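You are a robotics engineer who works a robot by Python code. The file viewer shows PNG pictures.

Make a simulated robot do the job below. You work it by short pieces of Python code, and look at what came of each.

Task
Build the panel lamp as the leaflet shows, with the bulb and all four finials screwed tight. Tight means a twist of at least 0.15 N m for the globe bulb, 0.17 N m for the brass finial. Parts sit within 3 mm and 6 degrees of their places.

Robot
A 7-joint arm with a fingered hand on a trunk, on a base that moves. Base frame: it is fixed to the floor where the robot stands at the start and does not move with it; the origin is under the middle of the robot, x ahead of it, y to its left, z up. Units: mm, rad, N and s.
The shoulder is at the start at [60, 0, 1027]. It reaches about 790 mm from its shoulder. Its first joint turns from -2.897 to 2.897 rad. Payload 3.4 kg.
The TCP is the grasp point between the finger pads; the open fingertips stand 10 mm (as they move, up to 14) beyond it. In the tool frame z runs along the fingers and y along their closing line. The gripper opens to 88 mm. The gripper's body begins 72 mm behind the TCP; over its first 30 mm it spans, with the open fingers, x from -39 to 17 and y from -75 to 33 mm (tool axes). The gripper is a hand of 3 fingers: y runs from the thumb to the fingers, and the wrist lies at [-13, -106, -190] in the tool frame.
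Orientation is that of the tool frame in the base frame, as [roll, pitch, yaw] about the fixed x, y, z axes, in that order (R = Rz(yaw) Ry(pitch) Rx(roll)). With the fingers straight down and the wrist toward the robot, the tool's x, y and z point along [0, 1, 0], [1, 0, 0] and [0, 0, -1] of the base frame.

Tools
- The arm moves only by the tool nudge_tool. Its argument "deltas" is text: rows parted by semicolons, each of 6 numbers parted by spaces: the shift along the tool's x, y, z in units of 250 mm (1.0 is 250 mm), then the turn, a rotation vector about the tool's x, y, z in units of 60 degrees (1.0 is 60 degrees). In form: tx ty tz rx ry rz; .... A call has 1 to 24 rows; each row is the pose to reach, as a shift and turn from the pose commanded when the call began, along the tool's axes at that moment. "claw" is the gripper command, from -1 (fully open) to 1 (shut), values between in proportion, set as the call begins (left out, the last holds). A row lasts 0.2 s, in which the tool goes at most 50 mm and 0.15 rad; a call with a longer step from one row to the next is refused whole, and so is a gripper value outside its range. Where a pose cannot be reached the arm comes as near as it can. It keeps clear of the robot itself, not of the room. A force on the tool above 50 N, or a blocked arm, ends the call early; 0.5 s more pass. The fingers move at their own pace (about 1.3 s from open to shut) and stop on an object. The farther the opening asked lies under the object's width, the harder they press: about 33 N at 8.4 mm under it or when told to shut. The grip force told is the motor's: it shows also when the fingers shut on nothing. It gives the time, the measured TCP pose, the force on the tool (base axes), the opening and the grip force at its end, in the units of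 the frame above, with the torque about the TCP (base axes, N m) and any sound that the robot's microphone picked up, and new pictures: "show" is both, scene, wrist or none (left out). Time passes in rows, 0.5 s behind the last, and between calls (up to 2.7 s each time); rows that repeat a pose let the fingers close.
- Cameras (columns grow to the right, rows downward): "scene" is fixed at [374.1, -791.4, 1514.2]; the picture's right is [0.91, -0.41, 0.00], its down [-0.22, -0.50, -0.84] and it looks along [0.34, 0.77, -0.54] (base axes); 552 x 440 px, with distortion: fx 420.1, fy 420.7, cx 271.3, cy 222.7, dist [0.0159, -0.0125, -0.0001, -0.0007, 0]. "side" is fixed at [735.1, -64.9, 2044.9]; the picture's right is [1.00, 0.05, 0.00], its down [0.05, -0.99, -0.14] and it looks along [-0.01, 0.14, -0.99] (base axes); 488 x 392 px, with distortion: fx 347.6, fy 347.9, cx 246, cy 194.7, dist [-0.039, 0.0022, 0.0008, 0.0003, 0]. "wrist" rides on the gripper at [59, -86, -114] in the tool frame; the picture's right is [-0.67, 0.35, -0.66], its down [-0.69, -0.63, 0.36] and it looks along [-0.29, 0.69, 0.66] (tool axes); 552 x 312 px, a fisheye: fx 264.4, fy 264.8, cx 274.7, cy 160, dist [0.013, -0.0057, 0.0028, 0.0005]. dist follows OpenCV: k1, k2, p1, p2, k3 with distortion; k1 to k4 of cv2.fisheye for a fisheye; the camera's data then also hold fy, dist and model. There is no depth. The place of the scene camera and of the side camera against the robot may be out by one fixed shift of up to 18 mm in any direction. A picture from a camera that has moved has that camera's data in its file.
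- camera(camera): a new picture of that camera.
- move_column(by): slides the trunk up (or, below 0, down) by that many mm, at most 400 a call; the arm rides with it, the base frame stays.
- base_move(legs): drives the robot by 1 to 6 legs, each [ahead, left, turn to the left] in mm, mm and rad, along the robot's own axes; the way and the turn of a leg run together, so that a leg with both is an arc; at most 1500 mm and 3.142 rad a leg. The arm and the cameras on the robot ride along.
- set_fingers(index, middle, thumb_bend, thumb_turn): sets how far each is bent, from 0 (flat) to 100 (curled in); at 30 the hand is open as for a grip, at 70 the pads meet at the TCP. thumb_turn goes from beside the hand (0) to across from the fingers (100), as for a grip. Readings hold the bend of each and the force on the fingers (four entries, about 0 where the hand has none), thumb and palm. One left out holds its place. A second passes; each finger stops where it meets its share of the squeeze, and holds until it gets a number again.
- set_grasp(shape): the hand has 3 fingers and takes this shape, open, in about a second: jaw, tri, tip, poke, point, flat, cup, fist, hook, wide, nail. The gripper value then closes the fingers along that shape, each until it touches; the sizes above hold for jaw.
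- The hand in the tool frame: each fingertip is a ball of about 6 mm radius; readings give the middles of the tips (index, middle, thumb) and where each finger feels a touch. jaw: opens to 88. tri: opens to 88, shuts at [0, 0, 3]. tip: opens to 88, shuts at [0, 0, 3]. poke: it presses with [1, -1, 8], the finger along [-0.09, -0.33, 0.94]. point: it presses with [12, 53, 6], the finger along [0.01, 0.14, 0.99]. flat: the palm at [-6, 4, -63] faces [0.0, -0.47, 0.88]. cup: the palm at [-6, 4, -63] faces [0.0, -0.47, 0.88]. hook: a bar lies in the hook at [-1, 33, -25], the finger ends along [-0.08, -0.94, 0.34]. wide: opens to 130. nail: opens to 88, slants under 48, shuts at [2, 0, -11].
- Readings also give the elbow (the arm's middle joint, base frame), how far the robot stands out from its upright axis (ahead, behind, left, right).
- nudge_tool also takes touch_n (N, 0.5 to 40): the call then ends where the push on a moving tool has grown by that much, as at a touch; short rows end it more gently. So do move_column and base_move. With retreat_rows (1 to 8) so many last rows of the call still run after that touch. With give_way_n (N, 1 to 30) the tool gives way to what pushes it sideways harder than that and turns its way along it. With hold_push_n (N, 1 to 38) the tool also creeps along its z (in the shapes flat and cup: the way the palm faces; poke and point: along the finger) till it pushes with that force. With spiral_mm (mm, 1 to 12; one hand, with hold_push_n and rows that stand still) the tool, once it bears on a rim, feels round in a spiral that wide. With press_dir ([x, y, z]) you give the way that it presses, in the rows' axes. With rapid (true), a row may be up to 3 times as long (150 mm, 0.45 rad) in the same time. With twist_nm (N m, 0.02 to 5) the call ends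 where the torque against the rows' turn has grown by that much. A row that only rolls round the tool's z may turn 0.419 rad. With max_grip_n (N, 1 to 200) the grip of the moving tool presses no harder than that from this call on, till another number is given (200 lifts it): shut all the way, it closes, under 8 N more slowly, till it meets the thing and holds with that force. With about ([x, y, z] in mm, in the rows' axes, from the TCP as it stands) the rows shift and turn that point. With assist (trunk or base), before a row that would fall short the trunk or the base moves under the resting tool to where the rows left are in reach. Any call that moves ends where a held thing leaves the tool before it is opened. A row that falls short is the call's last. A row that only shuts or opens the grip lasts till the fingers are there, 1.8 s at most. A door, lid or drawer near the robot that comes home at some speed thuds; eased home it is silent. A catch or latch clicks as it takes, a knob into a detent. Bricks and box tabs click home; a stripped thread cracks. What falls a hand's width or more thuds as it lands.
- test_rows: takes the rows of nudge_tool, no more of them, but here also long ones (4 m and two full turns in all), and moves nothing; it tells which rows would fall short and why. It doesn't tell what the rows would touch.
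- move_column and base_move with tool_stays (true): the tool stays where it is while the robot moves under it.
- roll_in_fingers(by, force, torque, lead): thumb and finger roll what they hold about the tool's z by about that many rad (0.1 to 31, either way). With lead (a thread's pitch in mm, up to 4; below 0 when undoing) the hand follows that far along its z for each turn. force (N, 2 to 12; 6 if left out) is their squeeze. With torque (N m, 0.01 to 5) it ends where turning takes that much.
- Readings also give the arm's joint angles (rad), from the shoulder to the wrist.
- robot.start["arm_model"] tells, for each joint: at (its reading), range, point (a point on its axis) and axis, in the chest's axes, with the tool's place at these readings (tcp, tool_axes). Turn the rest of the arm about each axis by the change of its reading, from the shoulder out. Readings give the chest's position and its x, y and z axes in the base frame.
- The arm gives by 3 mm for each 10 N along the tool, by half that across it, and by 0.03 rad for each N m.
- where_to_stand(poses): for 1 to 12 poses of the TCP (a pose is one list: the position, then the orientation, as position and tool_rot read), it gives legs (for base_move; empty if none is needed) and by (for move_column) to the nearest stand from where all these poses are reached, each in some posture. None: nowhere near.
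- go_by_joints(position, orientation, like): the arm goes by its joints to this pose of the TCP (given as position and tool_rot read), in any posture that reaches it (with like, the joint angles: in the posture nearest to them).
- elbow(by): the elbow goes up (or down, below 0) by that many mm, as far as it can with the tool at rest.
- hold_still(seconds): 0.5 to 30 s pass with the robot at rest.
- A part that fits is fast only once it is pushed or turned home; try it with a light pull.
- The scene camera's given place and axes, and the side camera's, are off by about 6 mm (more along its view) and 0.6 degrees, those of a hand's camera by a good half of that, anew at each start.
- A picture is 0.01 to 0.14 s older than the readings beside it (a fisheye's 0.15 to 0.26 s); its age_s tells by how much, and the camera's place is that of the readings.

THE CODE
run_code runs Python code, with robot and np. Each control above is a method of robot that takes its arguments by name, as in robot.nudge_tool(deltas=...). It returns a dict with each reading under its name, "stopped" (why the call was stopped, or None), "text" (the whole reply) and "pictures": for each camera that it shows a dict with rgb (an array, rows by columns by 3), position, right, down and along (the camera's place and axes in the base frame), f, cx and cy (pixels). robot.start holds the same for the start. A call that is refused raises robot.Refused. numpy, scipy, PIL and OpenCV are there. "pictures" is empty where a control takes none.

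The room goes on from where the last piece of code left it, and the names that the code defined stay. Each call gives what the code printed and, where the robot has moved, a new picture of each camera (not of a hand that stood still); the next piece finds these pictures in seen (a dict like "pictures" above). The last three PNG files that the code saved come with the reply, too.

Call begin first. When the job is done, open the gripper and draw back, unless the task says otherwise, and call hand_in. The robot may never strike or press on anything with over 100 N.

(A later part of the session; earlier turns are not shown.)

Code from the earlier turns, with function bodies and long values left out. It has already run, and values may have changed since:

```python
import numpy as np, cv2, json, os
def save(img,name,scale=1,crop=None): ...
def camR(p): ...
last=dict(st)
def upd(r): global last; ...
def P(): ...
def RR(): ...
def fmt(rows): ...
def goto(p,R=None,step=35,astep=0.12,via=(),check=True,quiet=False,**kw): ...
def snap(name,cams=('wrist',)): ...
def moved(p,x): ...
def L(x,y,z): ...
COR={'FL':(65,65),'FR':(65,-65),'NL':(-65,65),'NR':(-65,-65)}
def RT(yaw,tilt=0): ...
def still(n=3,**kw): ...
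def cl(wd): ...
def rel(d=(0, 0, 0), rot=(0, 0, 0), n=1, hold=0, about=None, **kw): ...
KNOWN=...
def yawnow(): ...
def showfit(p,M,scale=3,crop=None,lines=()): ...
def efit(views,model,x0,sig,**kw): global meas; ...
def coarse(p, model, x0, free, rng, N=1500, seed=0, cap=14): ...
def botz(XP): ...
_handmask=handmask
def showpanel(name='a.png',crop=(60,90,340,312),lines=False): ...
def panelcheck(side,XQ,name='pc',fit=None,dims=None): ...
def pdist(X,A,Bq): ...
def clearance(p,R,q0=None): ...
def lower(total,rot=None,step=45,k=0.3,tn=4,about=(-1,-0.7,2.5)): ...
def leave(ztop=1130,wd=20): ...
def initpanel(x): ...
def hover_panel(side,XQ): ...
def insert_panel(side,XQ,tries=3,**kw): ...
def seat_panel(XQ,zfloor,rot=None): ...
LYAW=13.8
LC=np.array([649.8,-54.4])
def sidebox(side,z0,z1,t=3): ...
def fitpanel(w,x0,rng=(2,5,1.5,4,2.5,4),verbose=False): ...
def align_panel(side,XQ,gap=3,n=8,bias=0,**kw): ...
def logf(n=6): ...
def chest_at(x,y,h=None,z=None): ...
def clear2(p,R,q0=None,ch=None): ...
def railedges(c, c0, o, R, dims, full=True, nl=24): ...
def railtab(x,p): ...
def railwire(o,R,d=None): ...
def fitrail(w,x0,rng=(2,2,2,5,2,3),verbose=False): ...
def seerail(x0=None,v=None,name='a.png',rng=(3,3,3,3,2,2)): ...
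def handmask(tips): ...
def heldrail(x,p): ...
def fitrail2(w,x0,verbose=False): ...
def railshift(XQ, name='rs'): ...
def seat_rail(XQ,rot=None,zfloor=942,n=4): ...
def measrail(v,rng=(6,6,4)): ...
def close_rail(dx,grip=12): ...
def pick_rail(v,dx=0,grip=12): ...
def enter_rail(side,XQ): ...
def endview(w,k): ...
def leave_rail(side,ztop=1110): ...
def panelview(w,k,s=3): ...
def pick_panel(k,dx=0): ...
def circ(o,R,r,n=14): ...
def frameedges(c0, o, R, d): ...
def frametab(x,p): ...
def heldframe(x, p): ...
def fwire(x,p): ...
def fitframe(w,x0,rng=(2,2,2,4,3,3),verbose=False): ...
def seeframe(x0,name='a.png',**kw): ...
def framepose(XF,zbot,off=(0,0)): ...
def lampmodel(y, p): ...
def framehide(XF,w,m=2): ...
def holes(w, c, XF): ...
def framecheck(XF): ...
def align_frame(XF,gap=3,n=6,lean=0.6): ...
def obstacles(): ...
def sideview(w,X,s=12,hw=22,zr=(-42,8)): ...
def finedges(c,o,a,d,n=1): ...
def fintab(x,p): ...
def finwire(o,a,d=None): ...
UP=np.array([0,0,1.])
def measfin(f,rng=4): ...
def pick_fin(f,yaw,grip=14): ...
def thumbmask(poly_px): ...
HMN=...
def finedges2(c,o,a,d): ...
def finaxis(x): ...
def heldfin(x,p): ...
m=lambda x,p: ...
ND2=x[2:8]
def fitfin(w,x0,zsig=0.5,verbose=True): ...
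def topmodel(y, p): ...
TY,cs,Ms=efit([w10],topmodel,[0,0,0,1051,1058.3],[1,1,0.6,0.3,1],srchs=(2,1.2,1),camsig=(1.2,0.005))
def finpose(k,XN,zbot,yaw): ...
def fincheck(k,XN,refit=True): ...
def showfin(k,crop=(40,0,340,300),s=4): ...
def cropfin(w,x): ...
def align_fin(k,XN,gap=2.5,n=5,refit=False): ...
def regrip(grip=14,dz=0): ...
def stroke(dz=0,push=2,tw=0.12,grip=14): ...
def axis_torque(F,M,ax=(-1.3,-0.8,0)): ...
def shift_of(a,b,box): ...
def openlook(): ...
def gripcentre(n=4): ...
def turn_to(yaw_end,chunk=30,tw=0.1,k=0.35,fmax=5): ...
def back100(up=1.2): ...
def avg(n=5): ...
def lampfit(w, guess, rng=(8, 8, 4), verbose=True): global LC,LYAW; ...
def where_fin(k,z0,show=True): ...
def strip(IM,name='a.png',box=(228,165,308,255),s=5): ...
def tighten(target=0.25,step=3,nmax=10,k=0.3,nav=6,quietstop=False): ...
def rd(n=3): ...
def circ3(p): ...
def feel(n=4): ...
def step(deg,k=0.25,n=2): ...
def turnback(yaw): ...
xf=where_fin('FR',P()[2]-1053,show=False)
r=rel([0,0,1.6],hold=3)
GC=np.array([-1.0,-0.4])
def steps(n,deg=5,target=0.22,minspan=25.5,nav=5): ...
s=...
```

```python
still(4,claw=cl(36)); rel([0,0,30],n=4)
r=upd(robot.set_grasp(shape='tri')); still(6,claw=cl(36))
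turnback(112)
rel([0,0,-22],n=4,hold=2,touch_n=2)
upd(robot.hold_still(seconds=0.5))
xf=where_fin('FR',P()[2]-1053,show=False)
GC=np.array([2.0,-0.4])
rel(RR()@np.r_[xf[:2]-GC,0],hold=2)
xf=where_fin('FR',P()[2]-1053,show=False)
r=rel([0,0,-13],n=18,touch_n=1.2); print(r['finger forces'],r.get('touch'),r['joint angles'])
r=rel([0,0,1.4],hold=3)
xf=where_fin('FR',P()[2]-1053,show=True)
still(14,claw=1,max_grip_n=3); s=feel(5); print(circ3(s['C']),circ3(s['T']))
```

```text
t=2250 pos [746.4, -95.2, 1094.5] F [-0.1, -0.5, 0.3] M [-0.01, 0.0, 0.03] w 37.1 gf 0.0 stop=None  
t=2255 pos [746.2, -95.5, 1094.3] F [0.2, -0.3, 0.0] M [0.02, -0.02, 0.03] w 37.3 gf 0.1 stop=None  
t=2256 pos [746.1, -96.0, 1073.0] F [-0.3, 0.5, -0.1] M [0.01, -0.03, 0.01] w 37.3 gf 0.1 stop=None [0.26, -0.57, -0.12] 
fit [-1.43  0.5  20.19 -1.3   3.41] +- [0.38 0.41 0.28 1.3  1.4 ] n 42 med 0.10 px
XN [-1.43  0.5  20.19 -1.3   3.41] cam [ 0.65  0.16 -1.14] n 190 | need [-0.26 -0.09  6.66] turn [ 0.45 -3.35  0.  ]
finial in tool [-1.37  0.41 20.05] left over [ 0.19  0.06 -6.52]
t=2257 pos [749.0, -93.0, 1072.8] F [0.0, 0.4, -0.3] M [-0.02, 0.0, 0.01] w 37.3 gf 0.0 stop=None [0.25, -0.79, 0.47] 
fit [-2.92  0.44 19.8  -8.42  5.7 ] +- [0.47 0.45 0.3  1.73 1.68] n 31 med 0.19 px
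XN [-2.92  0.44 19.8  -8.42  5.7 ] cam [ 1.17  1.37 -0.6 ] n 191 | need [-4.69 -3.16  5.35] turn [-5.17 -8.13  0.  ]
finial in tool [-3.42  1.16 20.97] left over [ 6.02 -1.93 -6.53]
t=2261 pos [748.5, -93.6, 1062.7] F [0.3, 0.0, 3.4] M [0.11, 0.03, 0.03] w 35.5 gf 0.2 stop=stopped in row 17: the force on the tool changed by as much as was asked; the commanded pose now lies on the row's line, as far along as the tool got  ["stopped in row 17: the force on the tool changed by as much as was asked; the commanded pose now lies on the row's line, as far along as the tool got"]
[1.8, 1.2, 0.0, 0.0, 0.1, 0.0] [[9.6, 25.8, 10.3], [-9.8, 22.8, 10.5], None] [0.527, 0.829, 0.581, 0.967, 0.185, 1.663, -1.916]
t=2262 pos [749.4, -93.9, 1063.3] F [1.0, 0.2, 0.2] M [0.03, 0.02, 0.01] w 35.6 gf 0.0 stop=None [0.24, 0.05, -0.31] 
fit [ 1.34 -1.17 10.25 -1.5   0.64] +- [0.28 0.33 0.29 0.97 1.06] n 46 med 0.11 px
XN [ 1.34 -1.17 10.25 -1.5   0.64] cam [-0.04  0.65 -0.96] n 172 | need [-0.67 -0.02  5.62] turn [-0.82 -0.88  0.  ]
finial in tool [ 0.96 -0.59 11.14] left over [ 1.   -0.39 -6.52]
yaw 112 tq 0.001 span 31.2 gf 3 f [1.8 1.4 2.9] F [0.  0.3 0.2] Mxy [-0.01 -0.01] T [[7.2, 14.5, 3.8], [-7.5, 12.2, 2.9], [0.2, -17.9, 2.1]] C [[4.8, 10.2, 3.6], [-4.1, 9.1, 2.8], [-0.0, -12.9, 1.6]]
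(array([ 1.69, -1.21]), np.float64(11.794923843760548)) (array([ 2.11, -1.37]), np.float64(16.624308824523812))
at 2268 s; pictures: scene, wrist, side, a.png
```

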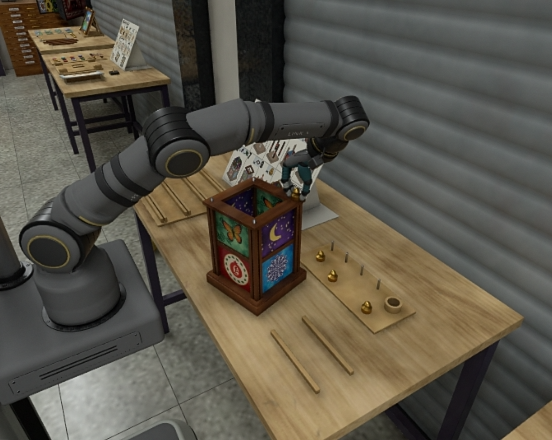

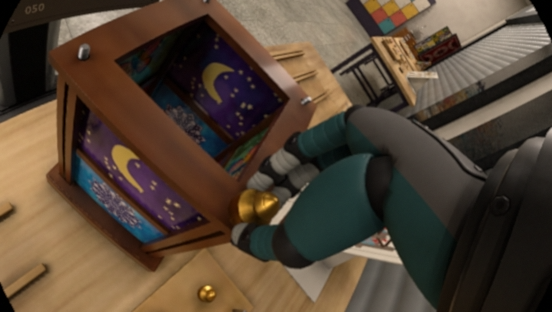

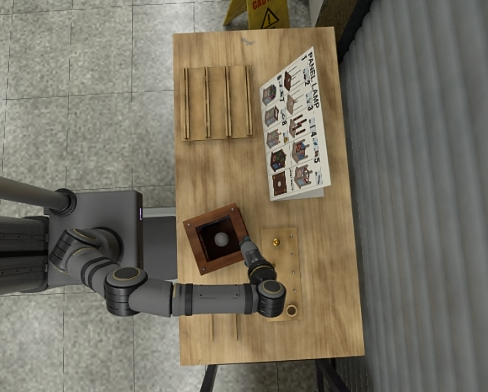

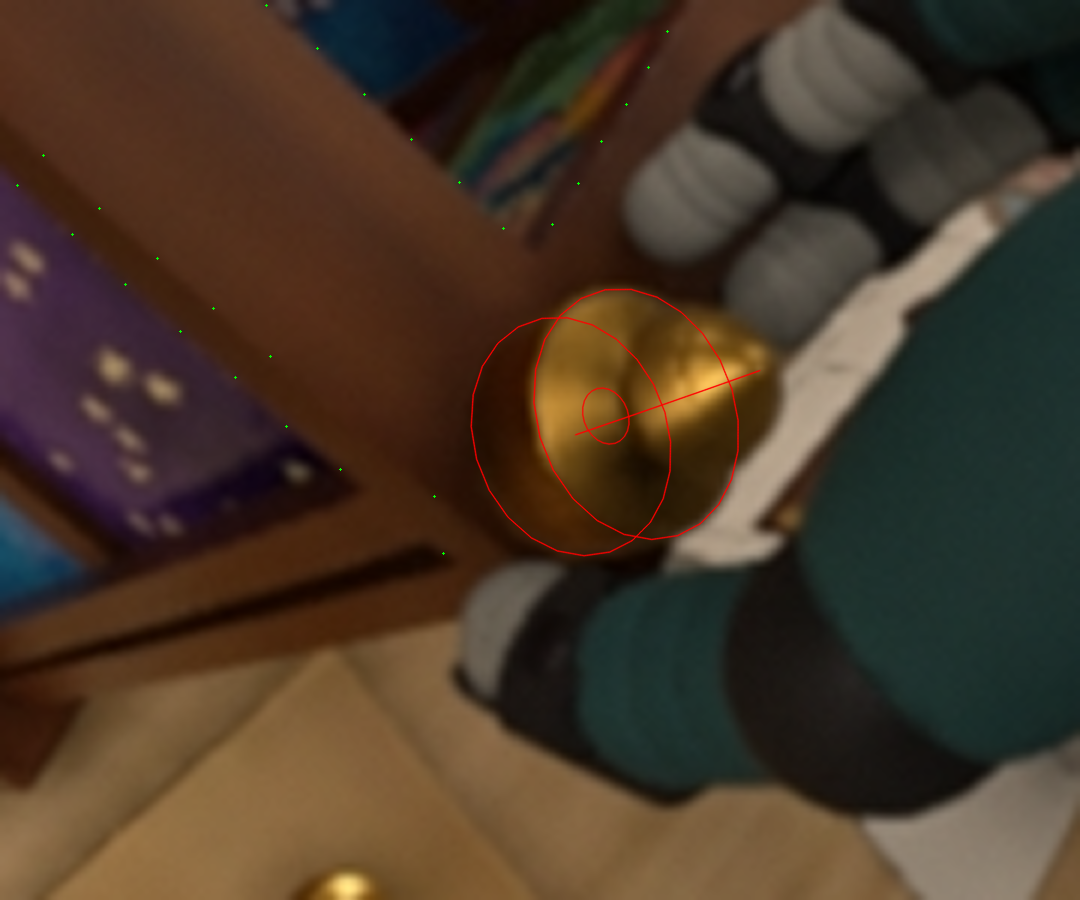

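```python
GC=np.array([1.8,-1.0])
still(5,claw=1,max_grip_n=10); s=feel(3)
if s['span']>27: still(5,claw=1,max_grip_n=18); s=feel(4)
if s['span']>26.5 and np.linalg.norm(s['F'])<4.5: s=steps(7,deg=4,target=0.21,minspan=25)
```

```text
yaw 112 tq 0.002 span 28.2 gf 10 f [5.1 3.5 9.2] F [ 0.5 -0.3  0.1] Mxy [-0.02  0.03] T [[7.6, 13.2, 3.3], [-8.3, 9.7, 2.5], [1.4, -16.8, 1.7]] C [[5.9, 10.2, 3.9], [-4.9, 7.8, 2.8], [-0.2, -13.3, 1.9]]
yaw 112 tq -0.057 span 26.7 gf 18 f [ 9.4  8.  17.4] F [ 0.7 -0.4 -0.1] Mxy [-0.04 -0.04] T [[9.0, 11.8, 3.1], [-8.3, 9.7, 2.5], [1.4, -16.0, 2.2]] C [[6.8, 10.0, 2.9], [-5.0, 7.9, 6.2], [0.2, -12.8, 2.1]]
yaw 108 tq 0.049 span 26.8 gf 18 f [13.3  9.3 17.6] F [-2.7 -0.5  0. ] Mxy [-0.05 -0.02] T [[7.4, 11.7, 1.8], [-8.3, 9.7, 2.5], [-0.2, -16.1, 2.0]] C [[6.2, 9.7, 3.0], [-4.9, 7.9, 6.1], [-0.8, -13.0, 1.9]]
yaw 104 tq 0.073 span 27.2 gf 18 f [12.3  7.2 16.8] F [-2.3 -0.2  0.1] Mxy [-0.07  0.03] T [[7.3, 12.7, 3.3], [-8.0, 9.7, 2.5], [-0.9, -16.0, 2.2]] C [[6.2, 10.0, 3.3], [-5.1, 7.4, 4.7], [-1.0, -12.8, 1.1]]
yaw 100 tq 0.054 span 27.6 gf 19 f [10.3  6.1 17.3] F [ 1.4 -0.3 -0. ] Mxy [-0.06  0.02] T [[6.7, 13.2, 3.9], [-7.5, 9.6, 2.5], [-0.4, -16.2, 2.3]] C [[6.8, 9.2, 3.9], [-5.0, 6.4, 4.6], [-0.1, -12.8, 0.9]]
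yaw 96 tq 0.049 span 26.3 gf 18 f [11.   4.7 17. ] F [ 1.4 -0.5 -0.1] Mxy [-0.06  0.02] T [[7.9, 11.8, 3.3], [-7.5, 9.6, 2.5], [-1.1, -15.6, 2.1]] C [[7.1, 9.0, 3.9], [-4.8, 6.1, 3.7], [-0.5, -12.8, 0.8]]
yaw 92 tq 0.100 span 25.0 gf 18 f [12.4  5.7 17.9] F [ 2.7  0.7 -0. ] Mxy [-0.08  0.02] T [[7.7, 11.7, 3.3], [-6.4, 8.4, 3.5], [0.0, -14.9, 2.4]] C [[7.9, 8.8, 3.0], [-4.2, 6.0, 3.8], [0.3, -11.9, 0.8]]
at 2292 s; pictures: scene, wrist, side
```

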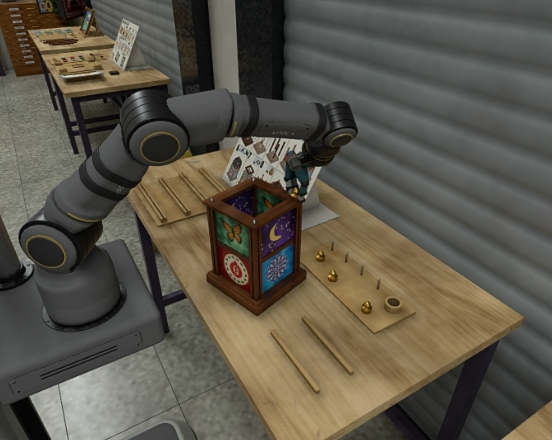

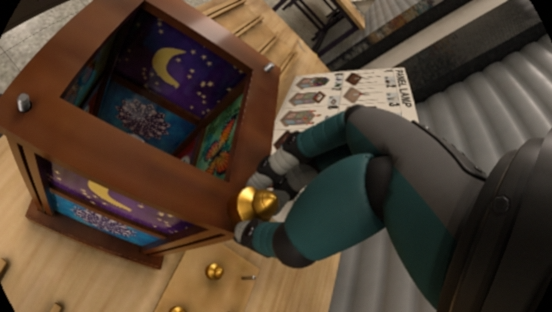

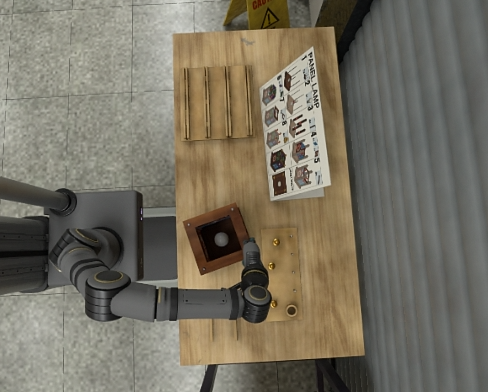

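```python
GC=np.array([2.0,-1.0])
s=steps(5,deg=3,target=0.21,minspan=23)
```

```text
yaw 89 tq 0.115 span 25.5 gf 18 f [12.8  5.2 18.6] F [ 3.8  0.2 -0. ] Mxy [-0.09  0.02] T [[7.7, 11.7, 3.3], [-6.4, 8.4, 3.5], [-0.5, -15.4, 2.0]] C [[7.8, 8.9, 3.3], [-3.8, 5.9, 3.6], [1.2, -12.2, 1.0]]
yaw 86 tq 0.142 span 26.2 gf 18 f [12.8  4.6 18.6] F [ 3.1 -1.7 -0. ] Mxy [-0.03 -0.  ] T [[6.9, 13.3, 2.5], [-7.8, 8.3, 2.9], [0.6, -15.4, 1.8]] C [[6.1, 10.2, 3.0], [-4.9, 5.0, 3.9], [1.7, -12.0, 1.2]]
yaw 84 tq 0.123 span 26.2 gf 18 f [12.9  4.1 18.1] F [ 0.7 -1.3  0.1] Mxy [-0.04  0.01] T [[6.9, 13.3, 2.5], [-7.8, 8.3, 2.9], [-0.4, -15.4, 2.7]] C [[5.9, 10.1, 3.1], [-5.0, 6.0, 3.8], [1.2, -12.0, 0.8]]
yaw 80 tq 0.085 span 25.4 gf 18 f [14.1  5.2 16.8] F [ 1.4 -1.2 -0.1] Mxy [-0.03  0.01] T [[6.9, 13.3, 2.5], [-7.5, 6.8, 1.9], [-0.4, -15.4, 2.7]] C [[6.0, 9.7, 2.7], [-4.0, 5.7, 4.3], [0.9, -12.0, 1.0]]
yaw 77 tq 0.141 span 26.0 gf 18 f [14.8  3.  17.8] F [-0.3 -1.3  0.1] Mxy [-0.05  0.02] T [[6.9, 13.3, 2.5], [-7.2, 8.0, 3.1], [0.2, -15.4, 1.7]] C [[5.9, 9.9, 2.7], [-3.1, 6.3, 3.1], [0.8, -11.9, 0.8]]
at 2310 s; pictures: scene, wrist, side
```

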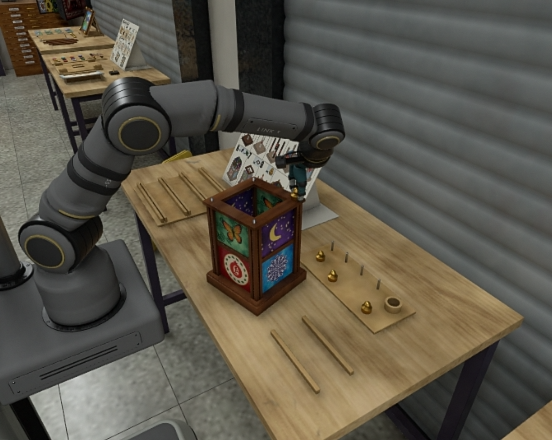

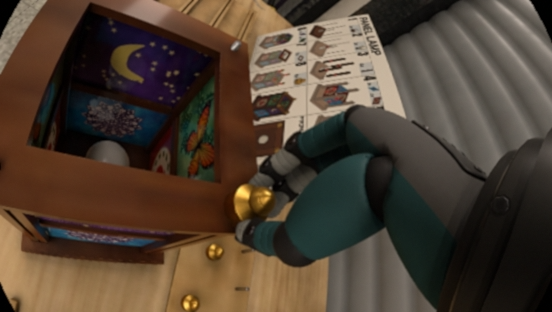

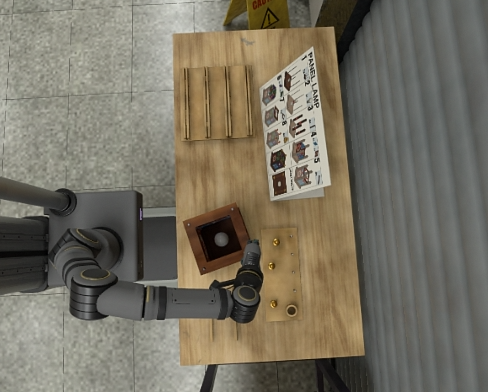

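```python
s=steps(7,deg=6,target=0.22,minspan=23)
```

```text
yaw 72 tq 0.190 span 26.1 gf 18 f [15.6  1.7 18.8] F [-0.4 -1.8 -0.2] Mxy [-0.07  0.01] T [[6.9, 13.3, 2.5], [-7.2, 8.0, 3.1], [0.6, -15.4, 1.7]] C [[6.1, 10.9, 3.0], [-2.8, 6.1, 2.8], [1.4, -11.8, 0.8]]
yaw 65 tq -0.012 span 20.5 gf 18 f [12.9  0.  14.8] F [ 5.6 -2.6 -0.1] Mxy [-0.09 -0.01] T [[7.2, 13.0, 3.3], [-7.2, 0.5, -1.2], [1.8, -13.8, 2.2]] C [[7.7, 11.2, 3.3], [nan, nan, nan], [3.5, -9.9, 1.3]]
at 2317 s; pictures: scene, wrist, side
```

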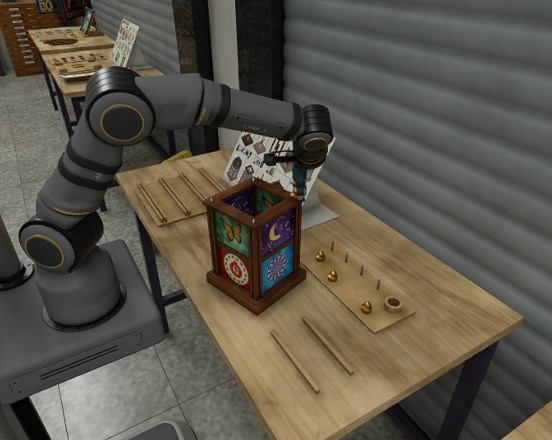

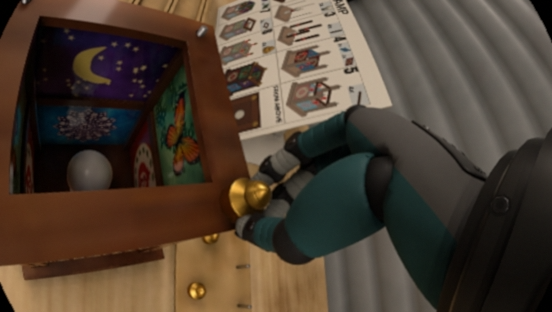

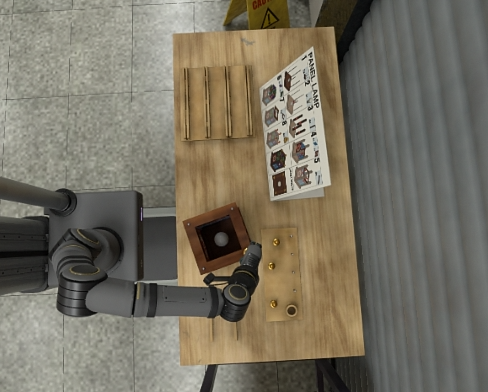

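```python
still(5,claw=cl(42)); print(last['mean force'],last['finger forces'])
rel([0,0,32],n=4,touch_n=3)
turnback(105); still(3,claw=cl(36))
upd(robot.hold_still(seconds=0.5)); w=snap('lf')
w2,M=lampfit(w,[*LC,LYAW],rng=(5,5,3))
w2,M=lampfit(w,[*LC,LYAW],rng=(2,2,1))
print(robot.start['arm_model'])
```

```text
[0.74, -0.43, -0.79] [0.0, 0.1, 0.0, 0.0, 0.1, 0.0]
t=2322 pos [752.3, -97.3, 1095.8] F [-0.3, -0.2, 0.4] M [0.0, 0.0, -0.01] w 42.4 gf 0.0 stop=None  
t=2324 pos [752.6, -94.3, 1095.6] F [-1.0, -0.1, 0.0] M [-0.03, -0.02, -0.01] w 42.4 gf 0.0 stop=None  
fit [0.84 0.89 0.11 1.35] +- [0.08 0.08 0.06 0.11] n 205 med 0.10 px
lamp [662.76 -59.44] 23.18732044592014 dz 1.353514409577026
fit [-0.    0.    0.    1.35] +- [0.08 0.08 0.06 0.11] n 205 med 0.10 px
lamp [662.76 -59.44] 23.187367719895875 dz 1.3534617213794626
{'at': [0.42272, -0.52622, -0.2412, 1.95041, 0.28047, 1.19223, -0.69988], 'range': [[-2.86234, 2.86234], [-1.46608, 2.05949], [-2.56563, 2.56563], [0.03491, 2.56563], [-2.86234, 2.86234], [-2.00713, 2.00713], [-3.00197, 3.00197]], 'point': [[60.8, -0.4, -153.2], [60.9, -0.4, 0.3], [25.2, 15.6, 67.9], [-35.3, 33.9, 242.3], [37.2, -26.2, 289.1], [204.1, -152.7, 316.9], [246.2, -152.7, 260.9]], 'axis': [[-0.0009, 0.0004, -1.0], [0.4102, 0.912, 0.0], [-0.4573, 0.2057, 0.8652], [0.5868, 0.8008, 0.1198], [0.7901, -0.5986, 0.1317], [0.5148, 0.7647, 0.3875], [0.6011, 0.0002, -0.7991]], 'slides': [False, False, False, False, False, False, False], 'tcp': [309.8, -140.0, 127.0], 'tool_axes': [[0.0, 1.0, 0.0003], [1.0, 0.0, -0.0008], [-0.0008, 0.0003, -1.0]]}
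at 2325 s; pictures: scene, wrist, side
```

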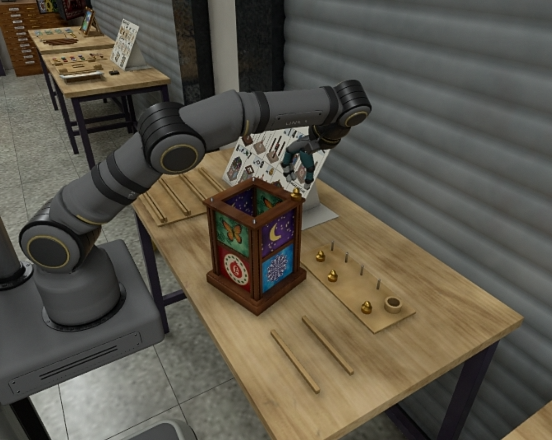

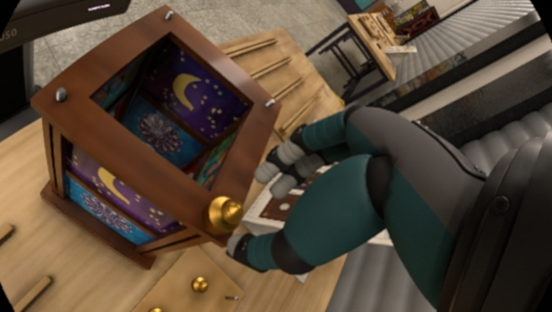

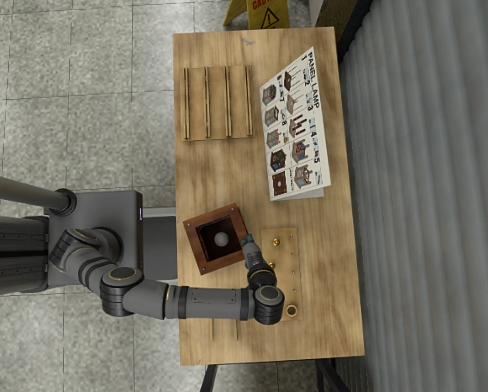

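```python
def rod_in_tool(k,w):
    w=dict(w); w.pop('sel',None); w['mask']=HMN|_handmask(w['tips']); w['position0']=w['position'].copy()
    b=L(*COR[k],1051); w['occ']=[(b+UP*4,b+UP*22,15)]
    m=lambda x,p:(lambda XT:(XT[0]-np.array(x[:3]),XT[1]))(topmodel(TY,p))
    d=coarse(w,m,[0,0,0.],(0,1,2),(4,4,4),N=1200)
    _,cs,Ms=efit([moved(w,np.r_[d,0,0,0])],lambda x,p:topmodel(TY,p),[0.],[1.],srchs=(1.5,1,1),camsig=(1.5,0.005),verbose=False)
    c=cs[0]; Q=camR(w).T@camR(c)
    pw=w['position']+Q@(L(*COR[k],TY[3])-c['position']); aw=Q@UP
    return w['R'].T@(pw-w['tcp']),w['R'].T@aw,c,Ms[0]
def fin_in_tool(k,show=False,dz=0):
    upd(robot.hold_still(seconds=0.5)); w=snap('nc')
    p,a,c,M=rod_in_tool(k,w); p=p+a*dz
    w=dict(w); w['mask']=HMN|_handmask(w['tips'])
    m=lambda x,q:finedges(q['position'],w['tcp']+w['R']@np.array([x[0],x[1],p[2]]),w['R']@a,ND2)
    x=coarse(w,m,p[:2],(0,1),(2.5,2.5),N=600); x,cs,Ms=efit([w],m,x,[1.5,1.5],srchs=(1.5,1.2,1),verbose=False)
    print('rod in tool',p.round(1),'axis',a.round(3),'| finial',x.round(1),'n',Ms[0][2].sum())
    if show: save(showfit(w,Ms[0],6,(170,140,350,290),lines=finwire(w['tcp']+w['R']@np.r_[x,p[2]],w['R']@a,ND2)),'a.png')
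    return np.r_[x,p[2]],p,a
pF=L(*COR['FR'],0); GC=np.array([1.5,-0.8])
goto(np.r_[pF[:2],1090]-RT(118)@np.r_[GC,0],RT(118))
rel([0,0,-20],n=4,hold=2,touch_n=2)
x,p,a=fin_in_tool('FR',True)
```

```text
t=2326 pos [749.6, -93.3, 1090.2] F [0.0, 0.7, 0.5] M [0.04, 0.06, 0.02] w 34.4 gf 0.1 stop=None err [ 0.5 -1.1  0.2] 0.006
t=2328 pos [749.4, -93.8, 1069.4] F [-0.5, 0.0, 0.2] M [0.0, -0.01, 0.0] w 34.4 gf 0.1 stop=None [0.68, 0.13, -0.07] 
rod in tool [ 2.6 -0.3 17.2] axis [-0.01 -0.   -1.  ] | finial [ 2.  -0.4] n 37
at 2328 s; pictures: scene, wrist, side, a.png
```

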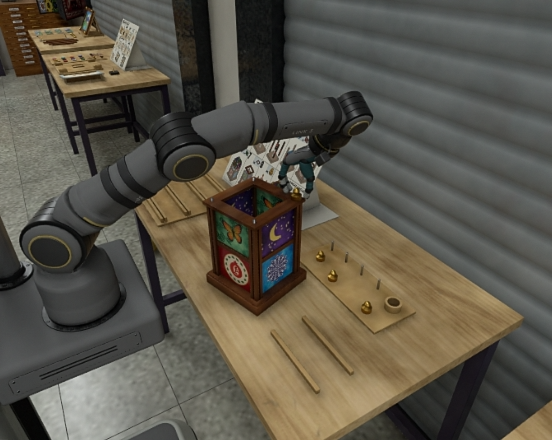

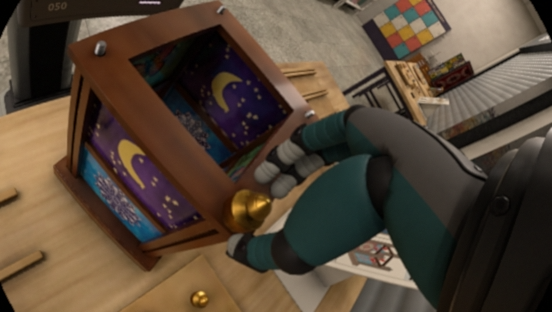

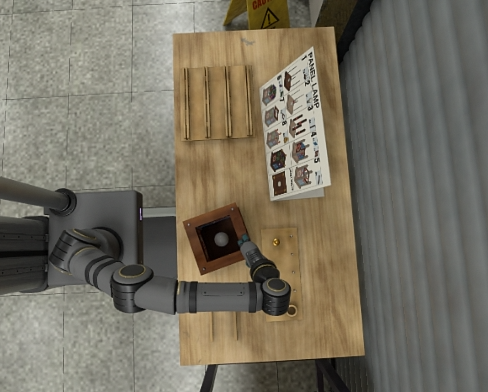

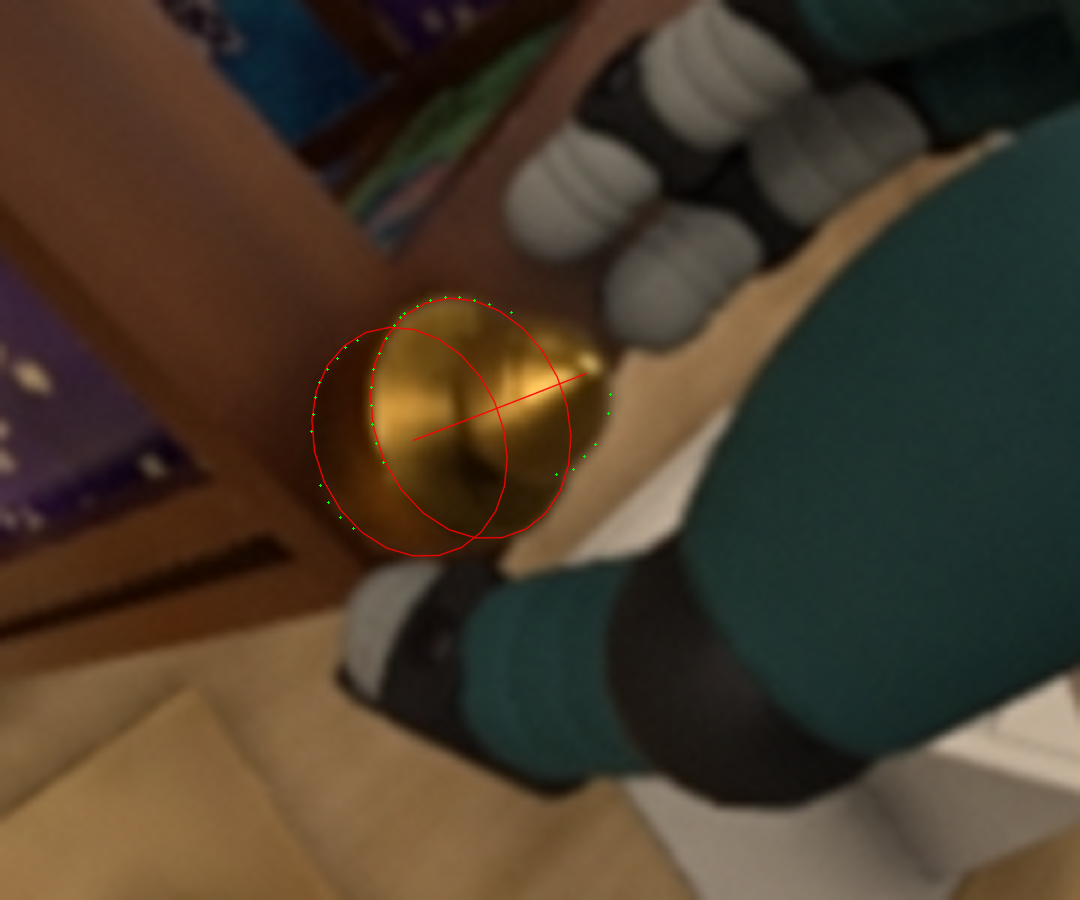

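```python
def centre_on(k,tgt,n=5,tol=0.55,dz=0):
    for i in range(n):
        x,p,a=fin_in_tool(k,dz=dz); e=x-np.array(tgt); e[2]+=dz
        if np.abs(e[:2]).max()>7: raise RuntimeError('odd fit')
        if np.abs(e).max()<tol: return True
        if np.abs(e).max()<1.2: e=e*0.8
        rel(RR()@e,n=1 if abs(e[2])<3 else 3,hold=3,**({'touch_n':2.5} if e[2]>2 else {}))
    return False
centre_on('FR',[0.7,-0.5,11.4])
still(14,claw=1,max_grip_n=3); s=feel(5); print(circ3(s['C']),circ3(s['T']))
```

```text
rod in tool [ 2.6 -0.3 17.4] axis [-0.01 -0.   -1.  ] | finial [ 2.  -0.3] n 38
t=2330 pos [748.2, -94.7, 1063.4] F [-0.1, 0.0, 0.2] M [0.02, -0.02, -0.01] w 34.4 gf 0.0 stop=None [0.08, -0.16, -0.24] 
rod in tool [ 1.7  0.2 11.1] axis [-0.01 -0.   -1.  ] | finial [1.1 0.1] n 30
t=2332 pos [748.6, -92.9, 1064.2] F [0.8, -0.6, -0.3] M [-0.01, -0.05, 0.05] w 34.4 gf 0.1 stop=None [0.25, -0.38, -0.4] 
rod in tool [ 1.2 -0.9 11.7] axis [-0.01 -0.   -1.  ] | finial [ 0.7 -1. ] n 26
yaw 118 tq 0.003 span 30.1 gf 3 f [2.  2.  4.2] F [0.8 0.1 0. ] Mxy [ 0.   -0.01] T [[7.2, 13.4, 3.1], [-7.6, 12.3, 4.6], [-0.5, -17.2, 3.1]] C [[6.1, 8.8, 3.2], [-5.1, 8.3, 3.0], [1.0, -13.0, 2.1]]
(array([ 0.89, -1.48]), np.float64(11.498694388941917)) (array([ 0.85, -1.27]), np.float64(15.986269367277954))
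at 2338 s; pictures: scene, wrist, side
```

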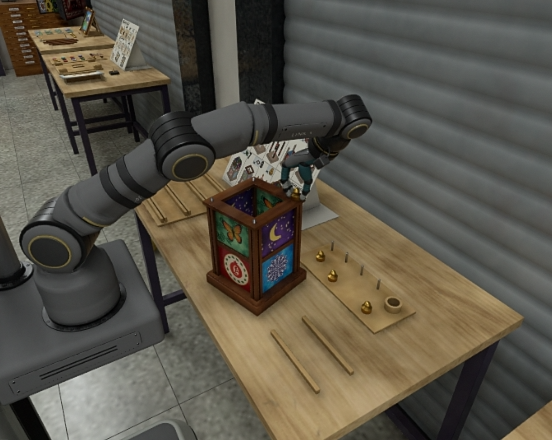

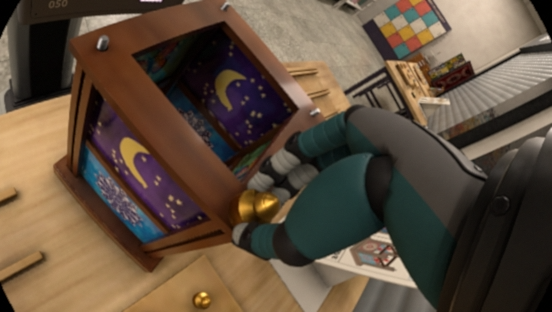

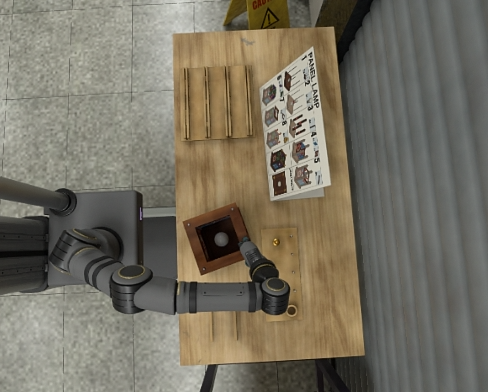

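```python
GC=np.array([0.9,-1.2])
def steps(n,deg=5,target=0.22,minspan=25.5,nav=5,k=0):
    for i in range(n):
        r=step(deg,k=k); s=feel(nav)
        if r['stopped'] or s['span']<minspan or s['tq']>=target or np.linalg.norm(s['F'])>6.5: break
    return s
still(5,claw=1,max_grip_n=11); s=feel(3)
if s['span']>27: still(5,claw=1,max_grip_n=22); s=feel(4)
if s['span']>25 and np.linalg.norm(s['F'])<4.5: s=steps(8,deg=4,target=0.205,minspan=23.5)
```

```text
yaw 118 tq 0.006 span 27.0 gf 11 f [ 5.4  5.6 11.8] F [3.  0.8 0.1] Mxy [ 0.   -0.02] T [[9.1, 12.0, 2.5], [-7.0, 9.8, 2.9], [-0.7, -16.1, 3.4]] C [[7.0, 8.8, 3.4], [-6.2, 7.1, 3.1], [1.2, -12.6, 2.9]]
yaw 114 tq 0.078 span 28.9 gf 10 f [ 5.7  5.8 12.9] F [2.7 0.4 0. ] Mxy [-0.04 -0.01] T [[8.5, 12.6, 3.9], [-6.9, 11.2, 4.0], [-0.8, -17.1, 2.3]] C [[6.2, 9.2, 3.0], [-6.3, 6.9, 4.0], [0.7, -13.0, 1.9]]
yaw 110 tq 0.138 span 27.2 gf 11 f [ 6.9  6.2 13.5] F [1.5 1.3 0. ] Mxy [-0.04  0.01] T [[7.7, 11.7, 2.4], [-6.9, 11.2, 4.0], [-1.6, -15.8, 3.0]] C [[6.0, 8.9, 2.8], [-5.9, 7.9, 4.3], [0.4, -13.1, 2.1]]
yaw 106 tq 0.195 span 27.2 gf 11 f [ 7.8  6.  13.6] F [ 1.4  1.6 -0.2] Mxy [-0.02 -0.01] T [[7.7, 11.7, 2.4], [-7.4, 11.2, 4.1], [-1.6, -15.8, 3.0]] C [[5.7, 8.9, 3.1], [-6.0, 7.9, 3.8], [0.2, -13.2, 2.1]]
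yaw 102 tq 0.076 span 27.4 gf 11 f [ 7.5  8.6 11.4] F [-1.3  1.   0.1] Mxy [-0.04 -0.01] T [[7.7, 11.7, 2.4], [-8.0, 11.5, 4.0], [2.9, -15.8, 2.6]] C [[5.7, 8.9, 3.0], [-5.9, 8.6, 3.9], [1.7, -12.9, 1.6]]
yaw 98 tq 0.022 span 26.9 gf 12 f [ 6.3  8.9 11.2] F [-3.1  0.4 -0. ] Mxy [-0.06 -0.02] T [[7.7, 11.7, 2.4], [-7.8, 12.0, 3.8], [-0.5, -15.1, 2.3]] C [[5.5, 9.3, 3.1], [-6.0, 9.0, 4.0], [-0.3, -13.2, 2.0]]
yaw 94 tq 0.035 span 26.7 gf 11 f [ 7.4  9.9 11.7] F [-3.3  0.9  0.1] Mxy [-0.05  0.02] T [[6.5, 10.8, 2.5], [-7.0, 11.6, 4.4], [-1.2, -15.5, 2.7]] C [[5.0, 8.9, 3.0], [-5.2, 8.8, 3.9], [-0.9, -12.9, 1.3]]
yaw 90 tq 0.115 span 27.0 gf 11 f [ 7.8  8.  11.3] F [-3.6  0.5  0. ] Mxy [-0.07  0.04] T [[6.5, 10.8, 2.5], [-8.2, 12.1, 3.3], [-1.2, -15.5, 2.7]] C [[4.8, 8.8, 3.2], [-5.0, 9.2, 4.8], [-1.3, -13.0, 0.6]]
yaw 87 tq 0.172 span 27.3 gf 11 f [ 8.7  8.4 11.9] F [-3.1  0.5  0.1] Mxy [-0.06  0.01] T [[6.7, 10.7, 2.6], [-8.0, 12.1, 3.0], [-0.7, -15.9, 3.0]] C [[4.6, 9.1, 3.5], [-5.0, 9.0, 4.6], [-0.8, -13.0, 0.9]]
at 2369 s; pictures: scene, wrist, side
```

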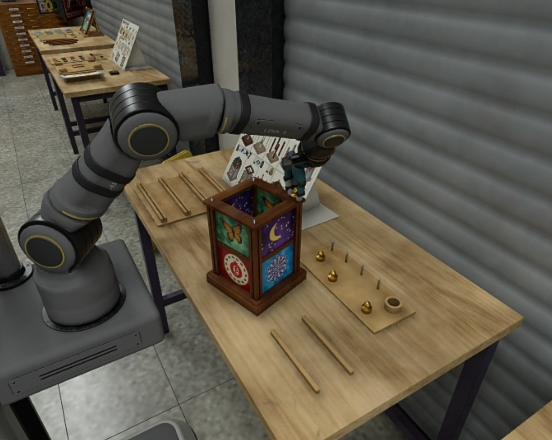

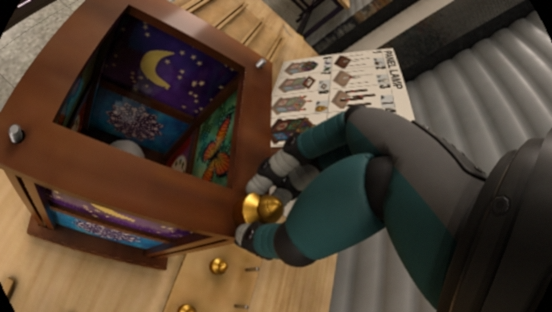

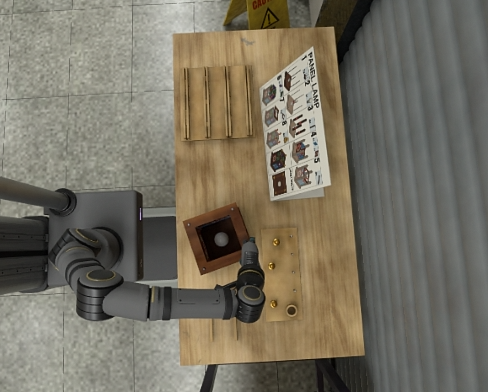

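```python
still(4,claw=1,max_grip_n=15); s=feel(5)
if s['span']>24.5 and s['tq']<0.215: s=steps(3,deg=2.5,target=0.215,minspan=24,nav=6)
```

```text
yaw 87 tq 0.191 span 27.0 gf 15 f [12.9  8.2 15.9] F [-3.1 -0.2  0.1] Mxy [-0.09  0.02] T [[7.1, 11.0, 2.7], [-9.2, 11.3, 3.6], [-0.3, -15.8, 2.3]] C [[4.9, 8.8, 3.1], [-5.8, 9.3, 5.2], [0.0, -12.9, 1.5]]
yaw 83 tq 0.045 span 27.6 gf 15 f [ 8.2  8.7 15.8] F [ 2.3  1.2 -0.2] Mxy [-0.06 -0.03] T [[6.3, 12.4, 2.4], [-6.7, 11.2, 3.3], [-0.3, -15.8, 2.3]] C [[6.0, 9.0, 3.0], [-4.0, 9.2, 6.0], [0.2, -12.8, 1.9]]
yaw 81 tq 0.072 span 27.3 gf 15 f [ 7.7  9.  16. ] F [ 2.3  1.1 -0. ] Mxy [-0.12  0.  ] T [[7.8, 12.8, 4.1], [-6.9, 10.3, 2.8], [-0.0, -15.8, 3.1]] C [[6.1, 9.3, 2.7], [-3.8, 9.2, 6.0], [-0.1, -13.0, 1.2]]
yaw 79 tq 0.090 span 27.0 gf 15 f [ 8.   7.3 16.6] F [ 2.9 -1.6 -0.3] Mxy [-0.07 -0.  ] T [[7.4, 12.2, 3.6], [-7.6, 9.8, 2.6], [0.3, -16.0, 3.3]] C [[7.2, 9.2, 3.2], [-5.3, 7.2, 4.0], [0.5, -12.9, 1.0]]
at 2384 s; pictures: scene, wrist, side
```

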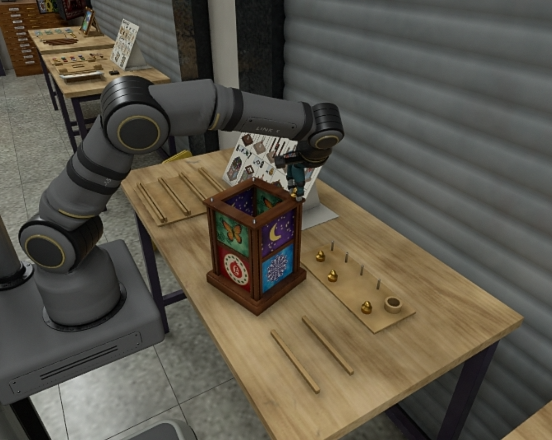

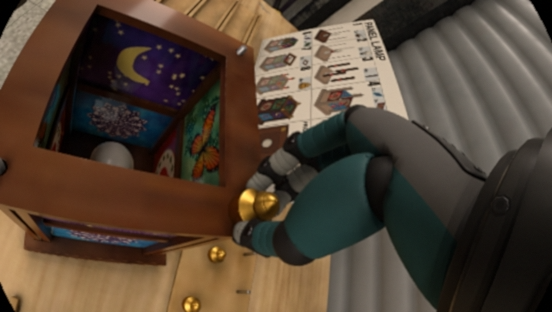

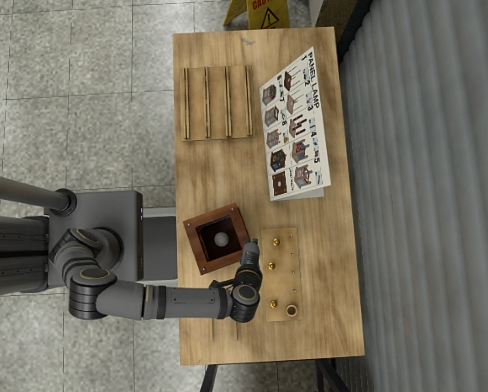

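```python
def climb(target=0.21,n=14,minspan=24,nav=5):
    s=feel(3); best=s['tq']; prev=s['tq']
    for i in range(n):
        deg=float(np.clip((target+0.005-s['tq'])/0.016,1.5,5))
        r=step(deg,k=0); s=feel(nav); best=max(best,s['tq'])
        if r['stopped'] or s['span']<minspan or s['tq']>=target or np.linalg.norm(s['F'])>6.5: break
        if s['tq']<prev-0.07: print('slip'); break
        prev=s['tq']
    print('best %.3f'%best); return s,best
GC=np.array([1.6,-1.2])
still(4,claw=1,max_grip_n=19)
s,b=climb(0.21,n=8)
```

```text
yaw 78 tq 0.028 span 26.8 gf 19 f [10.4 10.  20. ] F [ 5.1 -2.3 -0.2] Mxy [-0.09 -0.04] T [[9.0, 11.6, 2.4], [-6.1, 9.9, 2.9], [0.3, -16.0, 3.3]] C [[7.8, 8.6, 3.2], [-4.5, 6.7, 5.8], [0.9, -13.1, 1.1]]
yaw 74 tq 0.131 span 27.4 gf 19 f [10.6 10.6 21.6] F [ 3.7 -3.2 -0.1] Mxy [-0.11 -0.02] T [[7.1, 11.8, 3.0], [-6.1, 9.9, 2.9], [0.2, -16.5, 2.7]] C [[6.1, 9.0, 3.1], [-5.0, 7.0, 4.8], [0.1, -12.9, 0.9]]
yaw 69 tq 0.180 span 26.8 gf 19 f [11.5  8.8 21.9] F [ 2.2 -2.4 -0. ] Mxy [-0.09  0.02] T [[7.1, 11.8, 3.0], [-6.1, 9.9, 2.9], [-0.7, -15.9, 2.9]] C [[6.5, 8.9, 2.9], [-6.0, 7.9, 4.1], [-0.9, -12.8, 1.0]]
yaw 67 tq 0.224 span 26.9 gf 19 f [11.7  8.3 22. ] F [ 3.  -2.6  0. ] Mxy [-0.05 -0.01] T [[7.1, 11.8, 3.0], [-6.6, 10.2, 2.5], [-0.7, -15.9, 2.9]] C [[5.9, 9.1, 3.0], [-6.1, 7.2, 4.2], [-0.1, -12.9, 2.0]]
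best 0.224
at 2397 s; pictures: scene, wrist, side
```

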